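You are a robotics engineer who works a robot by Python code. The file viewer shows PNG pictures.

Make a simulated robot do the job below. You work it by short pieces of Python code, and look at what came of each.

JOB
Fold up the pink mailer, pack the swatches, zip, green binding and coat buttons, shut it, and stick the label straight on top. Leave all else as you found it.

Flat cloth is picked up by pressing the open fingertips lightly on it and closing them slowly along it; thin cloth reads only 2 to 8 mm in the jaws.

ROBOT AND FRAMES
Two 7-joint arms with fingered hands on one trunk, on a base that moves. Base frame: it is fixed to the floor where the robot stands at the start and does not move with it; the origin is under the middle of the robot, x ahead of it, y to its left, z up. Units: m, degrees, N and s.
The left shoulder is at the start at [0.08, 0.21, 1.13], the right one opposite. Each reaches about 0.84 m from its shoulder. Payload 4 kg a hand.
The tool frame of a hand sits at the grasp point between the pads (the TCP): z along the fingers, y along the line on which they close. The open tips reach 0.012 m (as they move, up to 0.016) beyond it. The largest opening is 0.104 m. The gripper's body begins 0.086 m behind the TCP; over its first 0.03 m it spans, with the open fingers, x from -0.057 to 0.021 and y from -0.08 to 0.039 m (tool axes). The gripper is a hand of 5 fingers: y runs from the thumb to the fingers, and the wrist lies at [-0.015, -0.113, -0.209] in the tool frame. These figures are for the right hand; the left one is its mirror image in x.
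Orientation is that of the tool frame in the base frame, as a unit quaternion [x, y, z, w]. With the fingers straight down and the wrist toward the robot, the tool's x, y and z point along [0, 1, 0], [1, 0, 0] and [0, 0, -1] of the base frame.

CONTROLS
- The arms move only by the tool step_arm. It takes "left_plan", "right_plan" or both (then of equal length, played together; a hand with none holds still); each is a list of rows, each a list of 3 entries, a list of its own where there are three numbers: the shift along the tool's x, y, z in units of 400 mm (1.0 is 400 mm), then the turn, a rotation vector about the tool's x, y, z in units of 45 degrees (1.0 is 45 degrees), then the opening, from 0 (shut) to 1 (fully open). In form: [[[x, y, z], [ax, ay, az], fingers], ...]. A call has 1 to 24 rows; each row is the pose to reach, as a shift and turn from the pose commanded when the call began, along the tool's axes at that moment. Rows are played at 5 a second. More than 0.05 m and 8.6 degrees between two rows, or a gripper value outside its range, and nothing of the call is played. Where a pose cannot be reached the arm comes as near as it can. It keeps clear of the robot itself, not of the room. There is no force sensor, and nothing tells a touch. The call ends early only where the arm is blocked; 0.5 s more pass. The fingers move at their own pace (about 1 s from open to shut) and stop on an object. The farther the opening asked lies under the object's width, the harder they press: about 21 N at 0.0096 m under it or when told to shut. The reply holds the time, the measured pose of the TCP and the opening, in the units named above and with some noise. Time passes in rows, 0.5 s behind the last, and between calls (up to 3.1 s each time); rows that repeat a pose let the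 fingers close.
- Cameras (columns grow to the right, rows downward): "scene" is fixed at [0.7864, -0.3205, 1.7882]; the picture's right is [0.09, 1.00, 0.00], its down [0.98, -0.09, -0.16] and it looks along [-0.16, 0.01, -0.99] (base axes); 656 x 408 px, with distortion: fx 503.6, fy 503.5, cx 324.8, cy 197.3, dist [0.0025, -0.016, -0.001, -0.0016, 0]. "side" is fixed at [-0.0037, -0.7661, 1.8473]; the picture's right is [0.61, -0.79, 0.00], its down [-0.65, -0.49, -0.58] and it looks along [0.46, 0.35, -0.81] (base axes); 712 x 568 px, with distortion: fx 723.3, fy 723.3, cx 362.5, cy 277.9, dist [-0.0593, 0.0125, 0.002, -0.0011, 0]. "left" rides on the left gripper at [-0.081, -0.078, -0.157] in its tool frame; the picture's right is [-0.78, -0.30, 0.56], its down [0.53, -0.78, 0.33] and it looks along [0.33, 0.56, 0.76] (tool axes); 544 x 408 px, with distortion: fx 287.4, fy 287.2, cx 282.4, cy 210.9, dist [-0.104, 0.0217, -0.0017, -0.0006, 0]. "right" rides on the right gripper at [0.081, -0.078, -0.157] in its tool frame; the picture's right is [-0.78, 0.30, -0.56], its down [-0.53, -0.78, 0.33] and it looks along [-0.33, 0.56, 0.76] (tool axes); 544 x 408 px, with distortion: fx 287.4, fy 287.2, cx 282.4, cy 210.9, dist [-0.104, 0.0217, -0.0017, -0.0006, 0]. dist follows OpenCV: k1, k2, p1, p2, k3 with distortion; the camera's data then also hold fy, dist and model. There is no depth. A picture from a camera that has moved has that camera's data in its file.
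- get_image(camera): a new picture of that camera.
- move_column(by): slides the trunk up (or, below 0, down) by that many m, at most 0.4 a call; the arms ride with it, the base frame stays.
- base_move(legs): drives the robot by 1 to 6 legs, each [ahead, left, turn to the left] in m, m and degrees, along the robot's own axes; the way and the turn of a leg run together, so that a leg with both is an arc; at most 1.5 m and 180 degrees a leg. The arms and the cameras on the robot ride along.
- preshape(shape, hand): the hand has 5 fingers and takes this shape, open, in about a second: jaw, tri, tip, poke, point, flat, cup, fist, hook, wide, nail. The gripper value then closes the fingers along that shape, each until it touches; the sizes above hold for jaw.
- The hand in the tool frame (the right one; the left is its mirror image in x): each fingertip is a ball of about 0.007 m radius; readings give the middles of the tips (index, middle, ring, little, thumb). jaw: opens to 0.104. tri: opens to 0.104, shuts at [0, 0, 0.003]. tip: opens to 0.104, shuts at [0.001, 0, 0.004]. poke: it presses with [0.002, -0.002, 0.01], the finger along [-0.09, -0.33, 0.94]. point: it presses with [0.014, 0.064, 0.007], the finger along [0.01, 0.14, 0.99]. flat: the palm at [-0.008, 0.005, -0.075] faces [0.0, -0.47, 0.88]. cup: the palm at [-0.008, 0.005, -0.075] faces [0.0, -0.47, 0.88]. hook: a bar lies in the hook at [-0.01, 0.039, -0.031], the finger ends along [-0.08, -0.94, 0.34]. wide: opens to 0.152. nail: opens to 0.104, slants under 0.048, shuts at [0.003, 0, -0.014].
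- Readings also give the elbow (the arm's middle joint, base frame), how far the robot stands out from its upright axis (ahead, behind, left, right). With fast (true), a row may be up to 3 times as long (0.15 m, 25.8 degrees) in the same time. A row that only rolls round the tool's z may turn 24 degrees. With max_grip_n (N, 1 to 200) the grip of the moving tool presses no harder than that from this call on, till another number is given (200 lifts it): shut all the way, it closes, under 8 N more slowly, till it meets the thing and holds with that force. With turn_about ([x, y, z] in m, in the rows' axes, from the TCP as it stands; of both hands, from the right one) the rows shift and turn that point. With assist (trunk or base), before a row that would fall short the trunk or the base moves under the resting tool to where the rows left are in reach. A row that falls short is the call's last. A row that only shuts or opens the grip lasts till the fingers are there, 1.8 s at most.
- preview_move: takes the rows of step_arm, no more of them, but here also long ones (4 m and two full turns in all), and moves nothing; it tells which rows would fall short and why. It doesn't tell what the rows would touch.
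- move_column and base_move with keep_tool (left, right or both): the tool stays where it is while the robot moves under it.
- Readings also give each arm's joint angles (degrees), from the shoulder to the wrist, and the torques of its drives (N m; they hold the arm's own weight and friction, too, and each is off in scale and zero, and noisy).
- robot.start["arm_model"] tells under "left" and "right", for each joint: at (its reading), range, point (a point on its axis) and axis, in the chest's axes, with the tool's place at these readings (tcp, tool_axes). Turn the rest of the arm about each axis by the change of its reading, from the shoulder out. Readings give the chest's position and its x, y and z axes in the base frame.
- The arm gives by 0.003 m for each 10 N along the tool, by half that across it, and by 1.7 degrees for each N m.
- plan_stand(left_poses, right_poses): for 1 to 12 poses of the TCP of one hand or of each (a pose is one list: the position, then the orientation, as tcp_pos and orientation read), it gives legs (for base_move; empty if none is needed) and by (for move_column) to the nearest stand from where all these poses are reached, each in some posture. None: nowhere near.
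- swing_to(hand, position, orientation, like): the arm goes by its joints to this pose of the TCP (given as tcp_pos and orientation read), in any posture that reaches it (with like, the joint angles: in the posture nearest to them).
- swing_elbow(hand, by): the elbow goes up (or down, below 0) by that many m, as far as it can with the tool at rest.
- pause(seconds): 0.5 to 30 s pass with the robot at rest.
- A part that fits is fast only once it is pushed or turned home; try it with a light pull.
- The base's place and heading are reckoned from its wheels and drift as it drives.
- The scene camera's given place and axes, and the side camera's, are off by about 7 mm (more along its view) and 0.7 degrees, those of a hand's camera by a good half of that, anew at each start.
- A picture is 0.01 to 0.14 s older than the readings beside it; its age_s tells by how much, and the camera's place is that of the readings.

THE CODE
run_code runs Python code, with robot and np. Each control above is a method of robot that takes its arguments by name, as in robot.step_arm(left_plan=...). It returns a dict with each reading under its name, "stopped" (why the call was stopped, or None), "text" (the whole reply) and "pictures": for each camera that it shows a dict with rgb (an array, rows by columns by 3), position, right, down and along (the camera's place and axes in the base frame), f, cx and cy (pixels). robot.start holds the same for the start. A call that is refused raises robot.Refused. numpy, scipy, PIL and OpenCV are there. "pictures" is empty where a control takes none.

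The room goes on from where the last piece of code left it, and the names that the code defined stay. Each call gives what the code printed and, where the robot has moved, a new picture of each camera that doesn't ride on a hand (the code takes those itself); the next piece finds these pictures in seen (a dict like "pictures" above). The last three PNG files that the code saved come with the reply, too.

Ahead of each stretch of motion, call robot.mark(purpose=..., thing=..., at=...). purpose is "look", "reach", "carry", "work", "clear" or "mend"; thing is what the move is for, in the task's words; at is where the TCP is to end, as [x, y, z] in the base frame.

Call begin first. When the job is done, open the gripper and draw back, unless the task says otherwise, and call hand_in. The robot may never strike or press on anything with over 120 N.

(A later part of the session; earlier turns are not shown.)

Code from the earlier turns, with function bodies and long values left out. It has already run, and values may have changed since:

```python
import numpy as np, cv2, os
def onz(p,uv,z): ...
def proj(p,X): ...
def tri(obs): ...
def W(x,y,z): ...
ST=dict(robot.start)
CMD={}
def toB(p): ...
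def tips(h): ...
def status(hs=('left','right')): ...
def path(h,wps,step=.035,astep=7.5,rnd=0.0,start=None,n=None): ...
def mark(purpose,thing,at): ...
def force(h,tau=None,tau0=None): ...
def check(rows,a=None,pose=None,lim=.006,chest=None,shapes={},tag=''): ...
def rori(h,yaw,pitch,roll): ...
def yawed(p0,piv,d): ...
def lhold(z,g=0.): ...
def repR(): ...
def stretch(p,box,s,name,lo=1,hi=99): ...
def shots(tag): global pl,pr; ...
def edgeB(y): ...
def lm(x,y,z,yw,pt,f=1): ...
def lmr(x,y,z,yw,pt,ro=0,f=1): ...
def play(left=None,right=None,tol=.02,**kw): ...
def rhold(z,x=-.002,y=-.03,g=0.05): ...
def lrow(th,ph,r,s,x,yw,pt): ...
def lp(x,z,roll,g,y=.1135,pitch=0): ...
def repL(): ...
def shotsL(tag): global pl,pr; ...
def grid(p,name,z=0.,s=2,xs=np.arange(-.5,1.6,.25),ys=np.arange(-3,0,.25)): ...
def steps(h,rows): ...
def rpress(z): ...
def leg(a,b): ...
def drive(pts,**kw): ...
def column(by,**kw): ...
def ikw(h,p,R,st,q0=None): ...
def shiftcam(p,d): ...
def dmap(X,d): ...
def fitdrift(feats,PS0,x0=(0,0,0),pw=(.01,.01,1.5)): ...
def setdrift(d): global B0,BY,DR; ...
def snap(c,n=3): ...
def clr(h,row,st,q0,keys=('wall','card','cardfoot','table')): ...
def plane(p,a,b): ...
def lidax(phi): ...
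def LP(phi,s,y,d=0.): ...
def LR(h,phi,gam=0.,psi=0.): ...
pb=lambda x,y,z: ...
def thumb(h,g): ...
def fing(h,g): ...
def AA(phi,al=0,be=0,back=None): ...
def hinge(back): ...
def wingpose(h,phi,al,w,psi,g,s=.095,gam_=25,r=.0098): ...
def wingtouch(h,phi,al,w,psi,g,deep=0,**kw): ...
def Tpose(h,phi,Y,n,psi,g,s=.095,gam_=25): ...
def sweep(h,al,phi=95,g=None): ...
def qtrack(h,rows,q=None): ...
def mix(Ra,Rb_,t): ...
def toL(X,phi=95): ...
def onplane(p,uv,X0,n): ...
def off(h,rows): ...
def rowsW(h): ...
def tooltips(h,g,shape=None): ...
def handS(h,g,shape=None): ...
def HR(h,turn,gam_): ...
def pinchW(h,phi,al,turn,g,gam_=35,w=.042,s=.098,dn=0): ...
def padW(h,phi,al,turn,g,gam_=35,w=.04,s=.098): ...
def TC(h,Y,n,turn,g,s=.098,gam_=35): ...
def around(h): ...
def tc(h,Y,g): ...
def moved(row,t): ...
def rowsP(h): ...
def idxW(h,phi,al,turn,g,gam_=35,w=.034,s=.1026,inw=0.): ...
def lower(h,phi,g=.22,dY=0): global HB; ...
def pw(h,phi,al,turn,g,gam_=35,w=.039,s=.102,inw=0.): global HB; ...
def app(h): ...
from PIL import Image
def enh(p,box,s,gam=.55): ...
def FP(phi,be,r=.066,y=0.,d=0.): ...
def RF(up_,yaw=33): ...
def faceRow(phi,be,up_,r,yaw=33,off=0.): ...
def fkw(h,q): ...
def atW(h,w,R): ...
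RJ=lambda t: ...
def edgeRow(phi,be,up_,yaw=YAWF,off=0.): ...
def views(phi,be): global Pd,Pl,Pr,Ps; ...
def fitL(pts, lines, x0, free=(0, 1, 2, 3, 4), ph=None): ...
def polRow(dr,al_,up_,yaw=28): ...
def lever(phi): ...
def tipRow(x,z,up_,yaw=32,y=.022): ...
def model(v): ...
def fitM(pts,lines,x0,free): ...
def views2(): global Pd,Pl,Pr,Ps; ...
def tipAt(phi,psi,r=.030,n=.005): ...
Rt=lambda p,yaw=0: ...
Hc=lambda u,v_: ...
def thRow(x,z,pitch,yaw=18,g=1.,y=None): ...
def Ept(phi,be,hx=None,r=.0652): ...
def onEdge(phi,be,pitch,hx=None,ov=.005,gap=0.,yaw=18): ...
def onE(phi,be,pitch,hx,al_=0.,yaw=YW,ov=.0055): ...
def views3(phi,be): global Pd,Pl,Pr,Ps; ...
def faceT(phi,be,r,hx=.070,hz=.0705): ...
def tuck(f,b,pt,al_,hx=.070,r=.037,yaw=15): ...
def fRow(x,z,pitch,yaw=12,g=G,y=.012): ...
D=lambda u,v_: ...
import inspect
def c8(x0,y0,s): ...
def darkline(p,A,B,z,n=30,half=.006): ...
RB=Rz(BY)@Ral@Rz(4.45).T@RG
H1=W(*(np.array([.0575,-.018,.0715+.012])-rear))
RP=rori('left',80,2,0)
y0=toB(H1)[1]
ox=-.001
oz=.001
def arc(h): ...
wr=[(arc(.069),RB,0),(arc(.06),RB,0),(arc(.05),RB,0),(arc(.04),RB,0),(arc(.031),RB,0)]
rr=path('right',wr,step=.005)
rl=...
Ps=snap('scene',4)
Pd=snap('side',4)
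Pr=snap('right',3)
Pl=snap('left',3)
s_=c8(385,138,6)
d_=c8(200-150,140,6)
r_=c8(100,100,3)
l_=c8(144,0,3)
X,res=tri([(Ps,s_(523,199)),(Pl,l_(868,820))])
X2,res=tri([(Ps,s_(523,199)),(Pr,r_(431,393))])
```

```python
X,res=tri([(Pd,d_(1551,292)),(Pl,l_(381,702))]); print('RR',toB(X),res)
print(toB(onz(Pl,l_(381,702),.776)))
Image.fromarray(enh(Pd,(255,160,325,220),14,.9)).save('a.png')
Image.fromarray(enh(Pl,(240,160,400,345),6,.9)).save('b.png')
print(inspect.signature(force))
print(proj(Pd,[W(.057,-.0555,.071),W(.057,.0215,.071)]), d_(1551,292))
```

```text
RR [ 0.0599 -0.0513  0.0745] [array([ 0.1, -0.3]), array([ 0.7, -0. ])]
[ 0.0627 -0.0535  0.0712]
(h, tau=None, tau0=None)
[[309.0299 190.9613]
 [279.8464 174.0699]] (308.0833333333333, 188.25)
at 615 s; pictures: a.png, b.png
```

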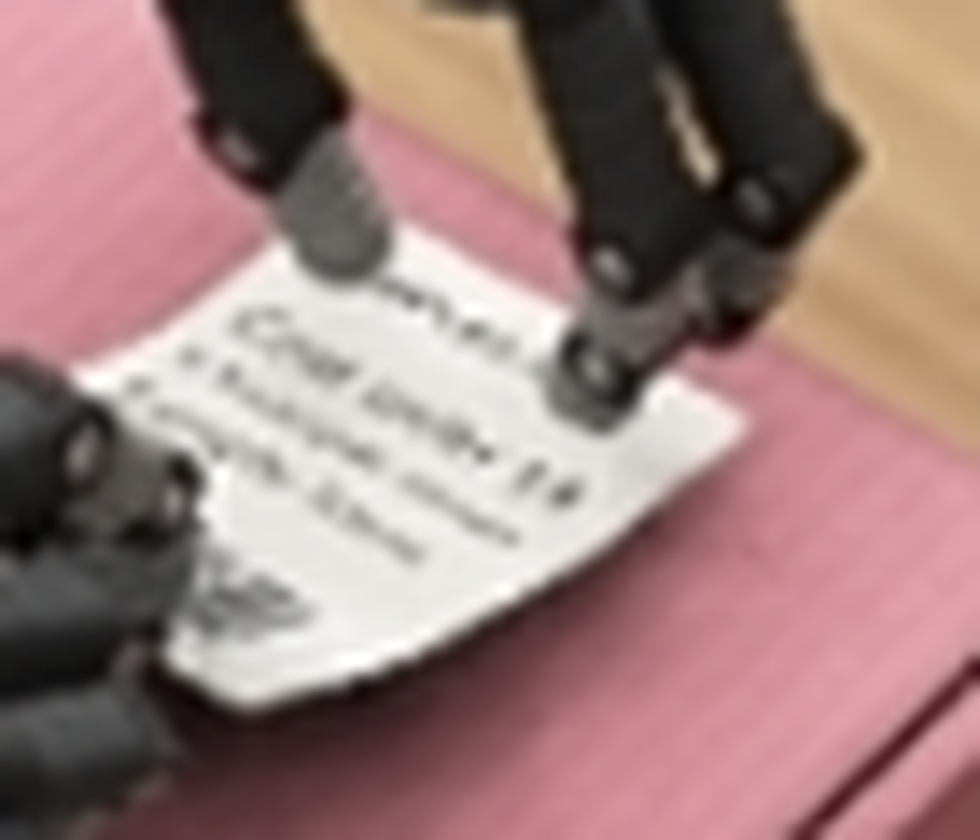

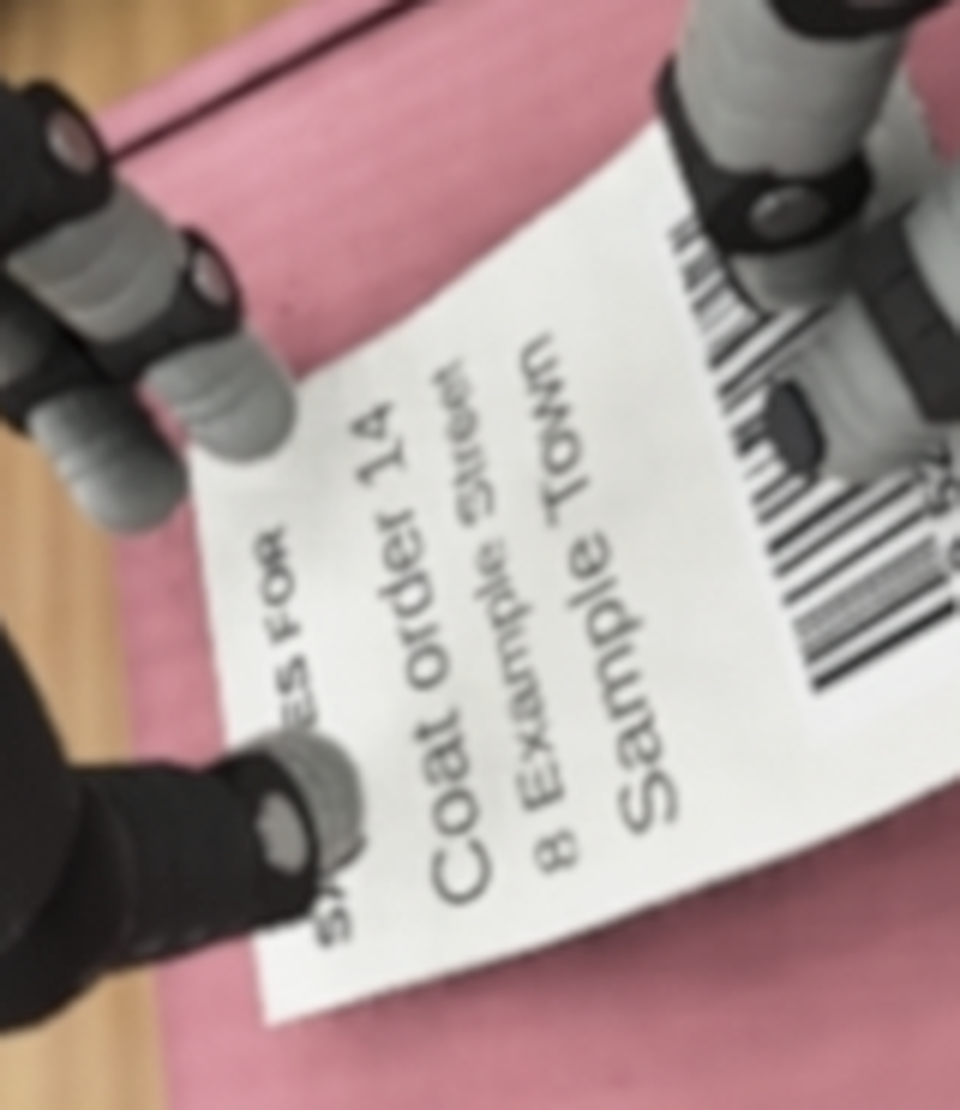

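```python
tauL0=np.array(ST['left_joint torques'])
rl=path('left',[(W(.043,-.016,.078),RP,.3)],step=.0035)
rr=path('right',[(arc(.025),RB,0)],n=len(rl))
mark('work','label',rl[-1][0])
play(left=rl,right=rr)
status(); print(force('left',tau0=tauL0)); print([toB(t) for t in tips('left')])
Ps=snap('scene',3); Pd=snap('side',3); Pr=snap('right',2); Pl=snap('left',2)
Image.fromarray(enh(Pr,(100,100,400,400),3,.7)).save('a.png')
Image.fromarray(enh(Pl,(144,0,544,408),3,.7)).save('b.png')
Image.fromarray(np.hstack([enh(Ps,(385,138,535,258),6,.8),enh(Pd,(200,140,350,260),6,.8)])).save('c.png')
```

```text
t 616.5 stopped None chest [0.1834, -0.0011, 1.18]
left tcp [ 0.7108 -0.0393  0.786 ] B [ 0.0417 -0.0153  0.0812] err mm [-1.3  0.7  3.2] ang [-0.3  0.3  0. ] w 0.0304
   q [-14.8, 35.7, 2.1, 63.4, 34.3, -82.2, -64.9] tau [-0.05, 9.91, -0.26, 3.32, -0.03, 0.33, -0.08] elbow [0.4225, 0.1594, 0.9236]
right tcp [ 0.6266 -0.0387  0.8011] B [-0.0425 -0.0156  0.0963] err mm [ 0.4  1.  -0.7] ang [ 0.1 -0.1  0.1] w 0.0
   q [25.0, -21.4, -49.5, 77.1, 25.2, 47.8, -36.1] tau [-0.01, -0.3, -2.34, 6.12, -0.38, 0.93, 0.09] elbow [0.1401, -0.1733, 0.908]
[-2.5046  0.8352  8.0551]
[array([ 0.0373, -0.0396,  0.0781]), array([ 0.0545, -0.0363,  0.0788]), array([ 0.0651, -0.0012,  0.1352]), array([0.0776, 0.0009, 0.1431]), array([0.0363, 0.0073, 0.0771])]
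at 617 s; pictures: scene, side, a.png, b.png, c.png
```

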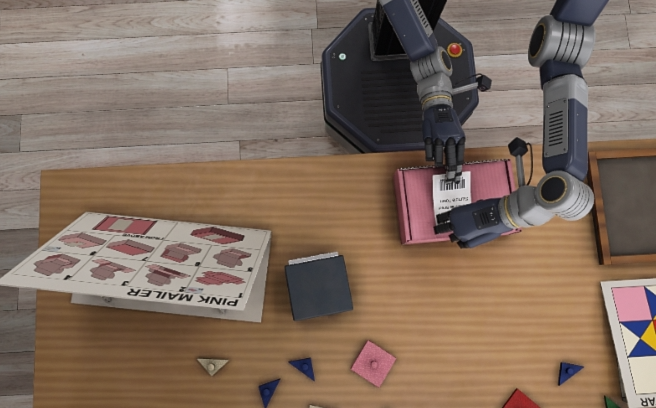

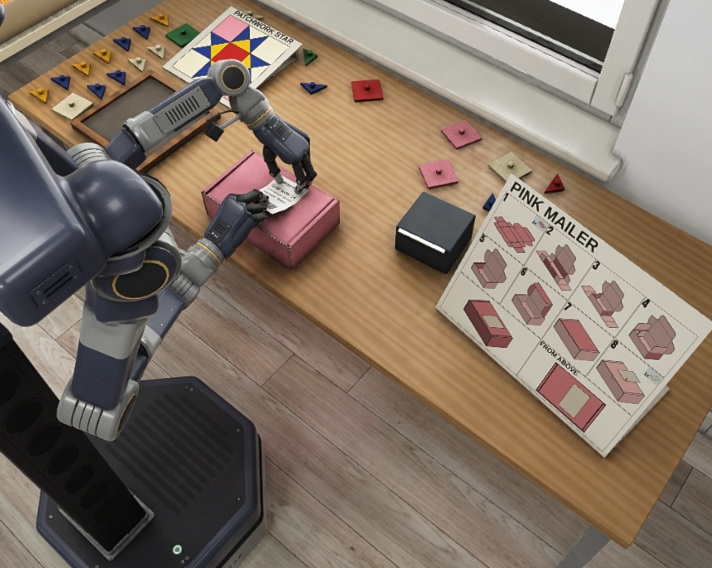

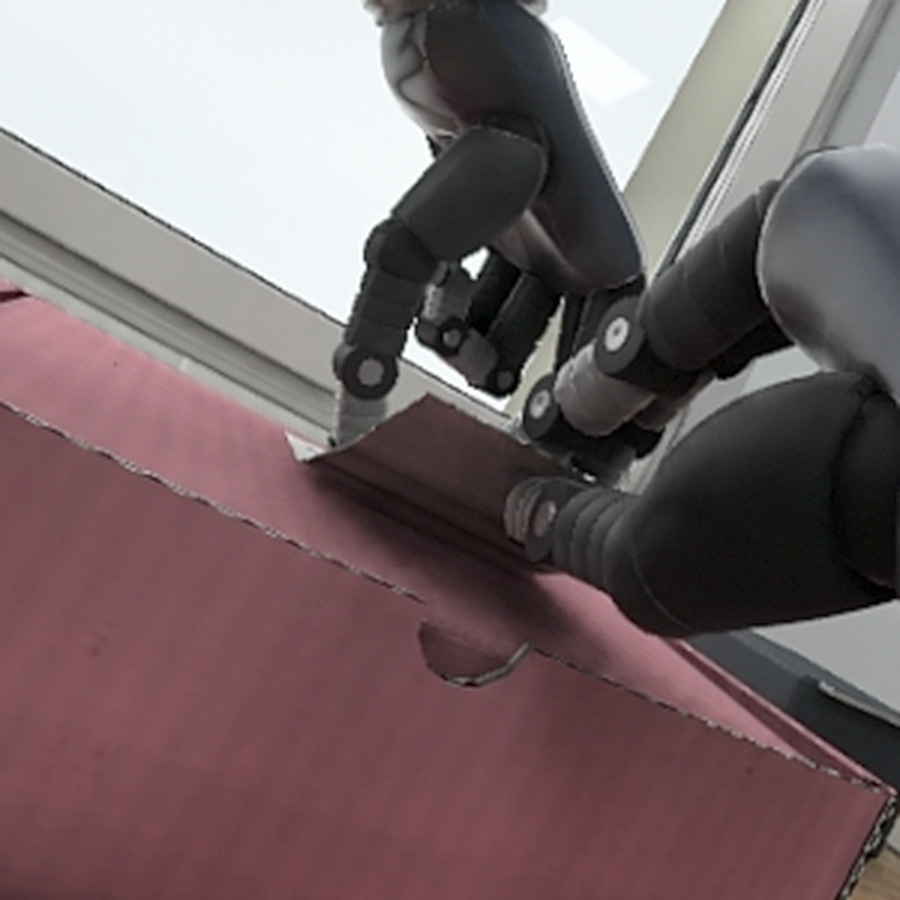

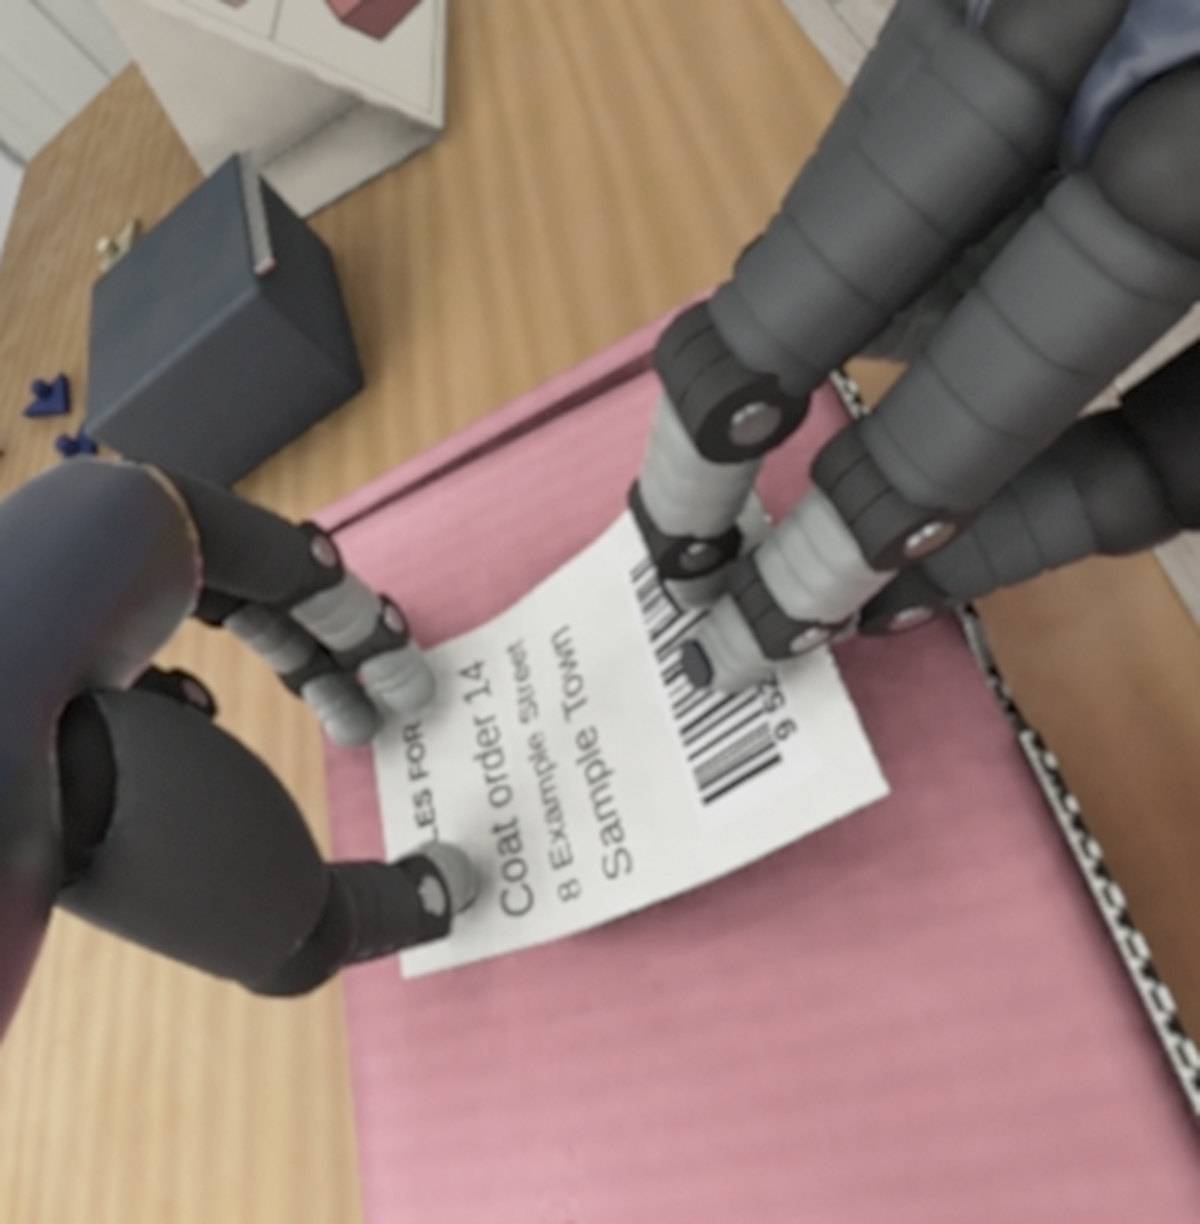

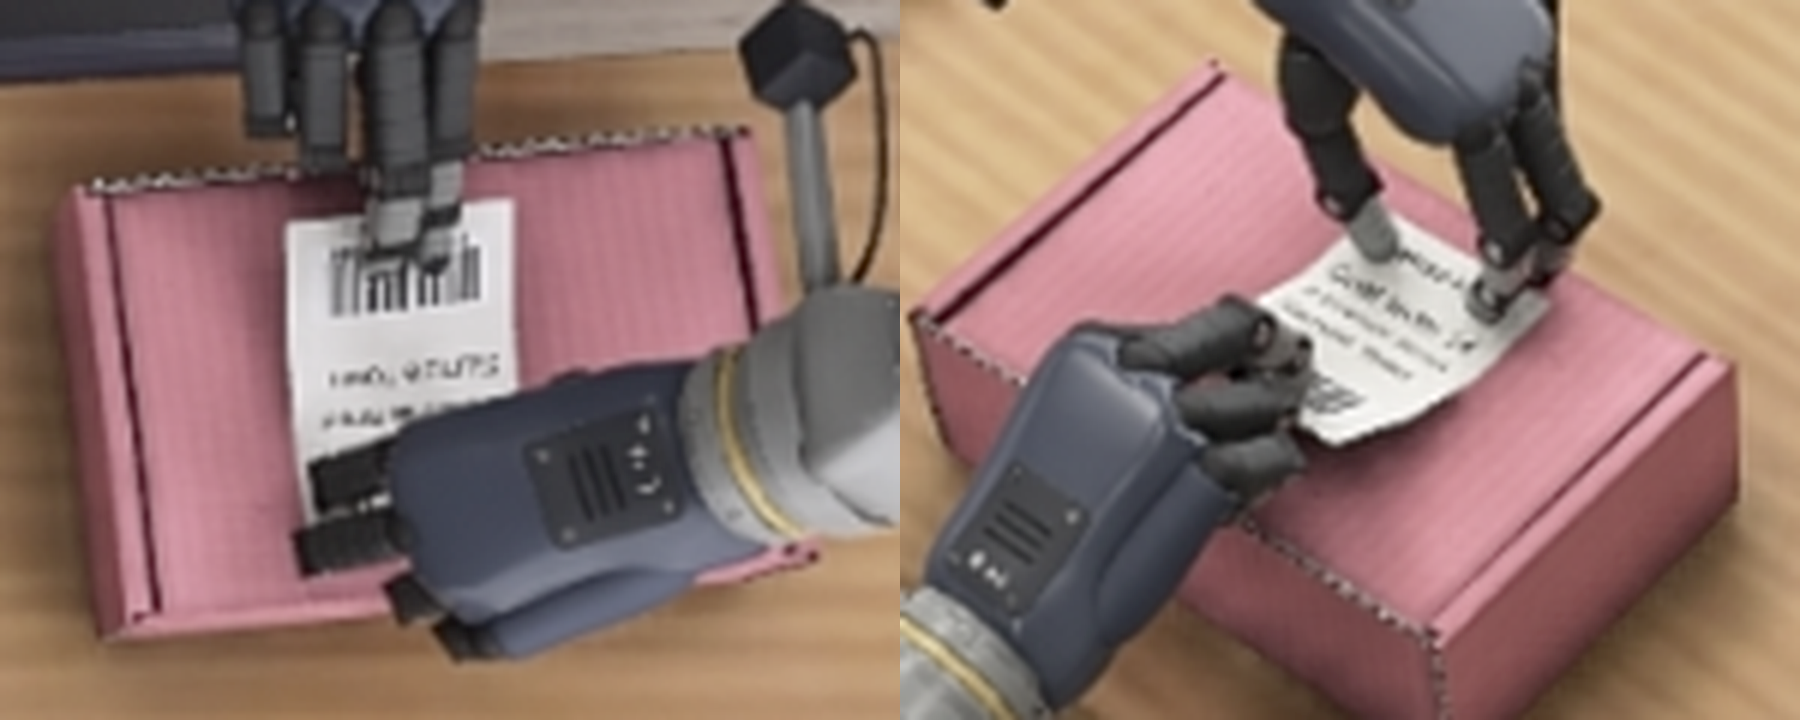

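```python
pr=toB(CMD['right'][0])
a=W(pr[0],pr[1],pr[2]+.003); b=W(-.078,pr[1],pr[2]+.005)
rr=[[a,RB,.11],[a,RB,.11]]+path('right',[(b,RB,.11)],step=.008,start=[a,RB,.11])
print(qtrack('right',rr)[-1])
mark('clear','label',b)
play(right=rr)
status(); print(force('left',tau0=tauL0))
Ps=snap('scene',3); Pd=snap('side',3); Pr=snap('right',2); Pl=snap('left',2)
Image.fromarray(enh(Pr,(100,100,400,400),3,.7)).save('a.png')
Image.fromarray(enh(Pl,(144,0,544,408),3,.7)).save('b.png')
Image.fromarray(np.hstack([enh(Ps,(385,138,535,258),6,.8),enh(Pd,(200,140,350,260),6,.8)])).save('c.png')
```

```text
[19, -28, -43, 81, 22, 49, -35]
t 618.5 stopped None chest [0.1834, -0.0013, 1.1799]
left tcp [ 0.7116 -0.0407  0.7856] B [ 0.0425 -0.0167  0.0808] err mm [-0.5 -0.7  2.8] ang [0.  0.3 0. ] w 0.031
   q [-14.9, 35.7, 2.0, 63.3, 34.1, -82.1, -64.7] tau [0.16, 9.21, 0.02, 4.19, -0.04, 0.18, -0.09] elbow [0.4225, 0.1594, 0.9236]
right tcp [ 0.5917 -0.0383  0.8077] B [-0.0774 -0.0156  0.1029] err mm [0.6 1.1 0.9] ang [ 0.  0. -0.] w 0.0117
   q [19.2, -27.4, -43.7, 81.0, 21.8, 49.6, -35.1] tau [0.24, -1.25, -2.23, 6.06, -0.36, 0.9, 0.08] elbow [0.1078, -0.172, 0.9211]
[-0.1644 -1.0353  6.2863]
at 619 s; pictures: scene, side, a.png, b.png, c.png
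```

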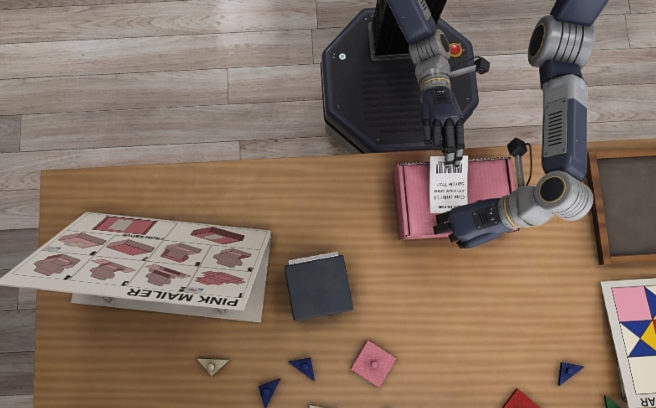

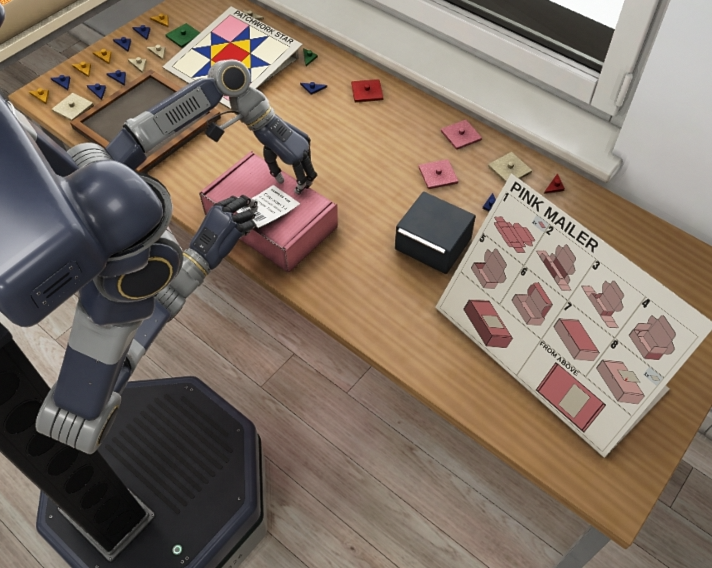

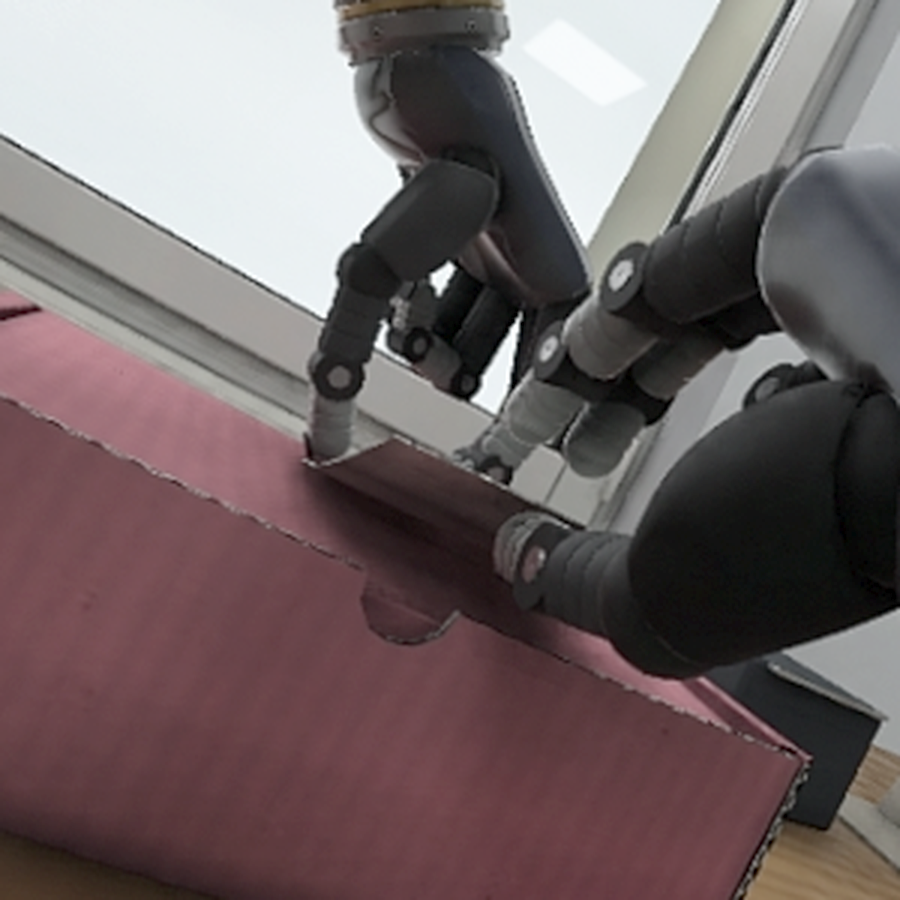

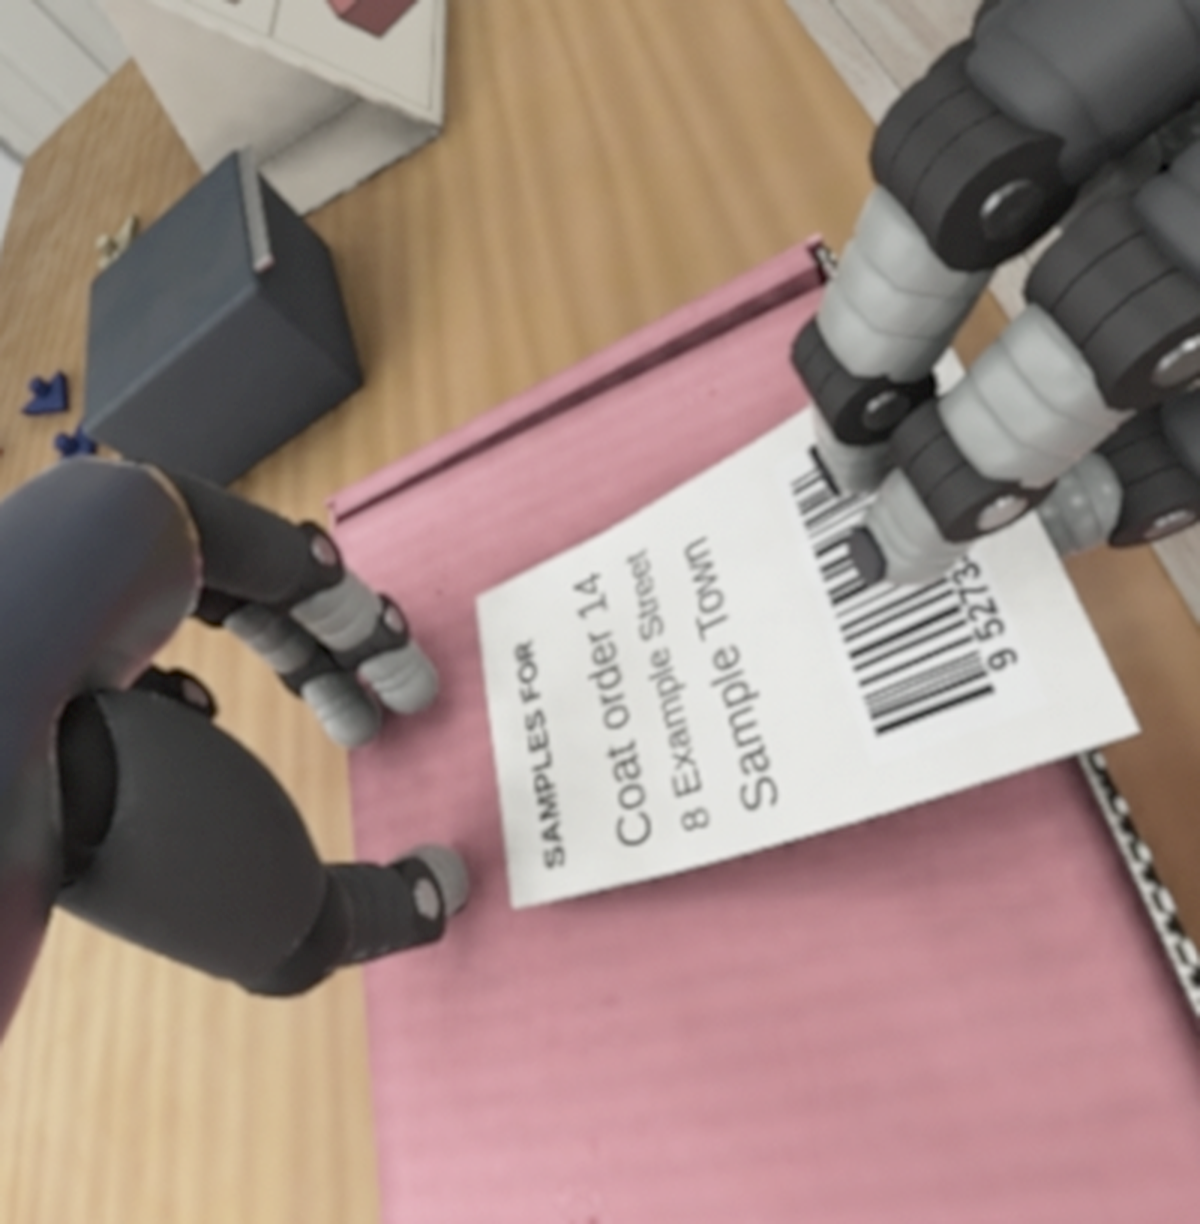

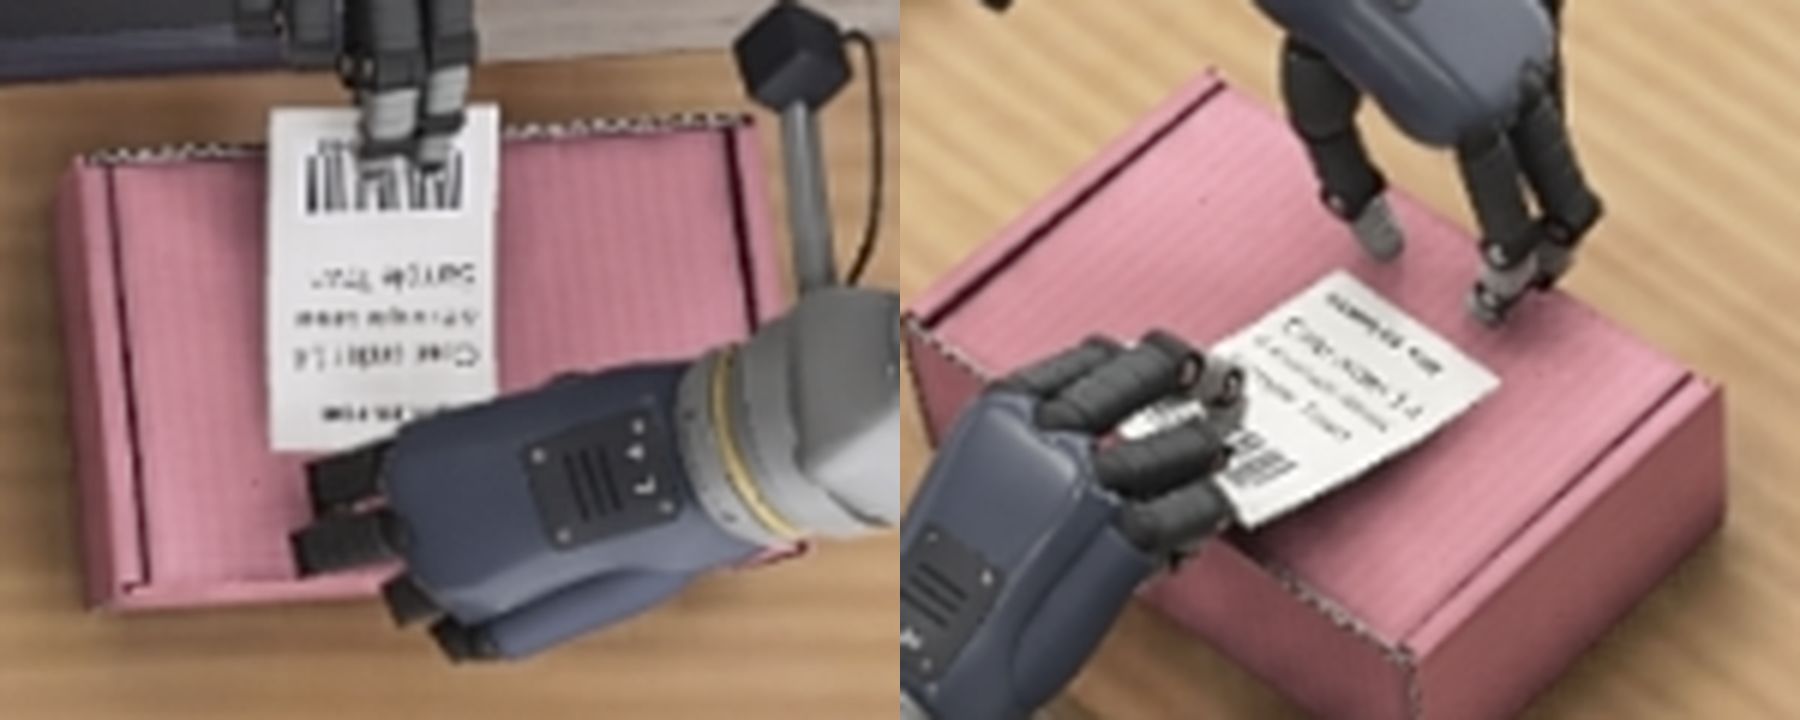

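```python
Pr=snap('right',6); Pl=snap('left',5)
Image.fromarray(enh(Pr,(190,210,330,330),8,.5)).save('a.png')
Image.fromarray(enh(Pl,(390,90,544,260),7,.8)).save('b.png')
s_=c8(385,138,6); d_=c8(200-150,140,6); r_=c8(100,100,3); l_=c8(144,0,3)
for k,o in {'RR':[(Ps,s_(272,449)),(Pd,d_(1501,381)),(Pl,l_(476,596))],'RL':[(Pd,d_(1340,269)),(Pl,l_(513,908))],'FL':[(Ps,s_(499,103)),(Pl,l_(1140,731)),(Pr,r_(393,437))],'FR':[(Ps,s_(270,109)),(Pd,d_(1248,528))]}.items():
    X,res=tri(o); print(k,toB(X),res)
for k,o in {'boxFR':[(Ps,s_(103,163)),(Pd,d_(1400,646))],'boxRR':[(Ps,s_(146,583)),(Pd,d_(1689,373))],'boxFL':[(Ps,s_(730,129)),(Pd,d_(921,327))]}.items():
    X,res=tri(o); print(k,toB(X),res)
print([toB(t) for t in tips('right')])
```

```text
RR [ 0.0219 -0.0619  0.0727] [array([0.4, 0.5]), array([ 0.4, -0.7]), array([ 3.3, -1.6])]
RL [0.029  0.0144 0.0708] [array([ 0.5, -0.7]), array([ 2.6, -0.1])]
FL [-0.0833  0.0227  0.0953] [array([-0.1,  1.1]), array([ 6.2, -0.1]), array([ 1. , -0.2])]
FR [-0.0903 -0.0539  0.0974] [array([ 0., -0.]), array([ 0., -0.])]
boxFR [-0.0829 -0.1071  0.0711] [array([ 0., -0.]), array([-0., -0.])]
boxRR [ 0.061  -0.1094  0.0716] [array([ 0.3, -0.2]), array([0.3, 0. ])]
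boxFL [-0.075  0.11   0.068] [array([ 0.2, -0.1]), array([0.2, 0. ])]
[array([-0.0679, -0.007 ,  0.1131]), array([-0.0684, -0.0237,  0.1129]), array([-0.1304, -0.0406,  0.1195]), array([-0.1379, -0.0515,  0.1214]), array([-0.0814, -0.0157,  0.0869])]
at 619 s; pictures: a.png, b.png
```

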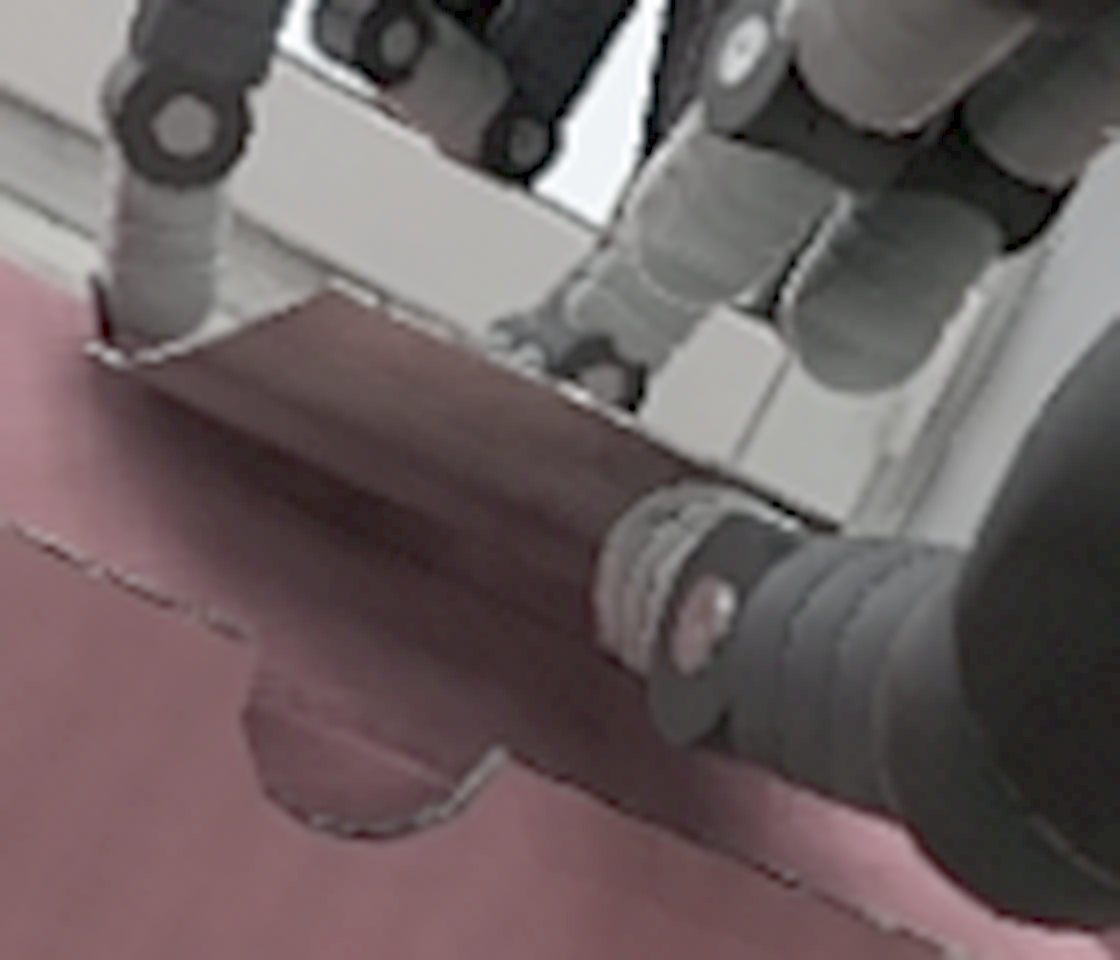

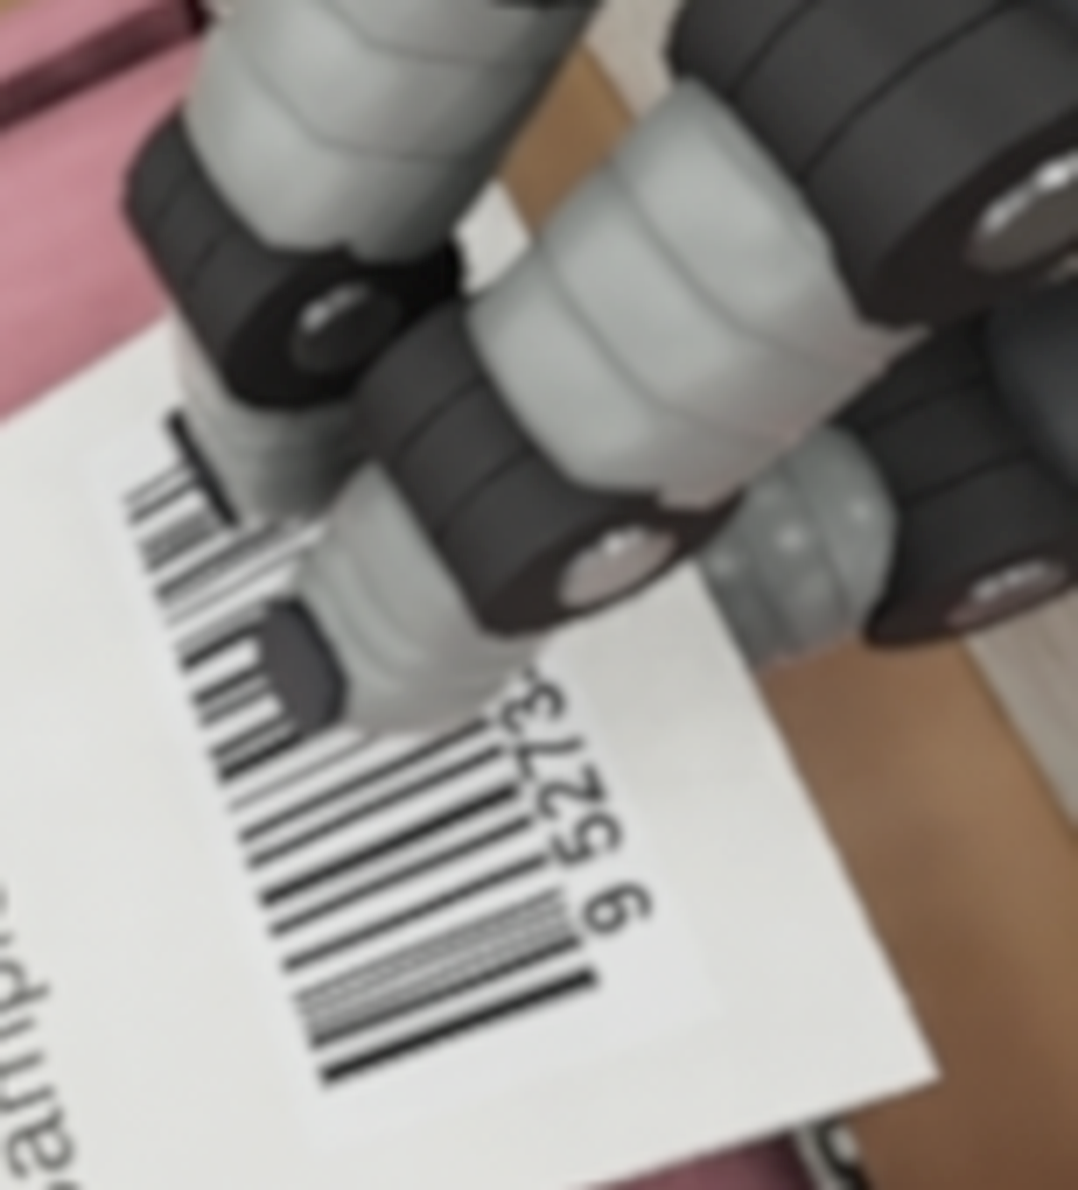

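```python
p0=CMD['right'][0].copy(); pr=toB(p0)
mark('mend','label',W(-.062,pr[1],.131))
play(right=[[p0,RB,0]])
print(ST['t'],ST['right_grip_width'])
def arc2(h): return W(.0255-np.sqrt(.1055**2-h**2)+ox,pr[1]-.001,.071+h)
play(right=path('right',[(arc2(.045),RB,0),(arc2(.06),RB,0)],step=.006))
status(); print(force('left',tau0=tauL0))
def look3():
    global Ps,Pd,Pr,Pl
    Ps=snap('scene',3); Pd=snap('side',3); Pr=snap('right',3); Pl=snap('left',2)
    Image.fromarray(enh(Pr,(100,100,400,400),3,.6)).save('a.png')
    Image.fromarray(enh(Pl,(144,0,544,408),3,.7)).save('b.png')
    Image.fromarray(np.hstack([enh(Ps,(385,138,535,258),6,.8),enh(Pd,(200,140,350,260),6,.8)])).save('c.png')
look3()
```

```text
620.0 0.003
t 621.7 stopped None chest [0.1838, -0.0014, 1.1799]
left tcp [ 0.7128 -0.0412  0.7863] B [ 0.0437 -0.0172  0.0815] err mm [ 0.7 -1.2  3.5] ang [-0.1  0.   0. ] w 0.0313
   q [-14.9, 35.7, 2.0, 63.3, 34.2, -82.0, -64.9] tau [0.05, 8.8, -0.1, 3.62, -0.07, -0.48, 0.07] elbow [0.4225, 0.1594, 0.9236]
right tcp [ 0.6067 -0.0416  0.834 ] B [-0.0623 -0.0187  0.1292] err mm [-0.1 -1.1 -1.8] ang [0.1 0.1 0. ] w 0.0019
   q [20.9, -27.9, -44.8, 86.8, 22.7, 43.9, -37.8] tau [-0.12, -0.53, -2.11, 5.78, -0.37, 0.87, 0.13] elbow [0.1093, -0.1653, 0.9207]
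[ 1.6397 -1.7041  6.1185]
at 622 s; pictures: scene, side, a.png, b.png, c.png
```

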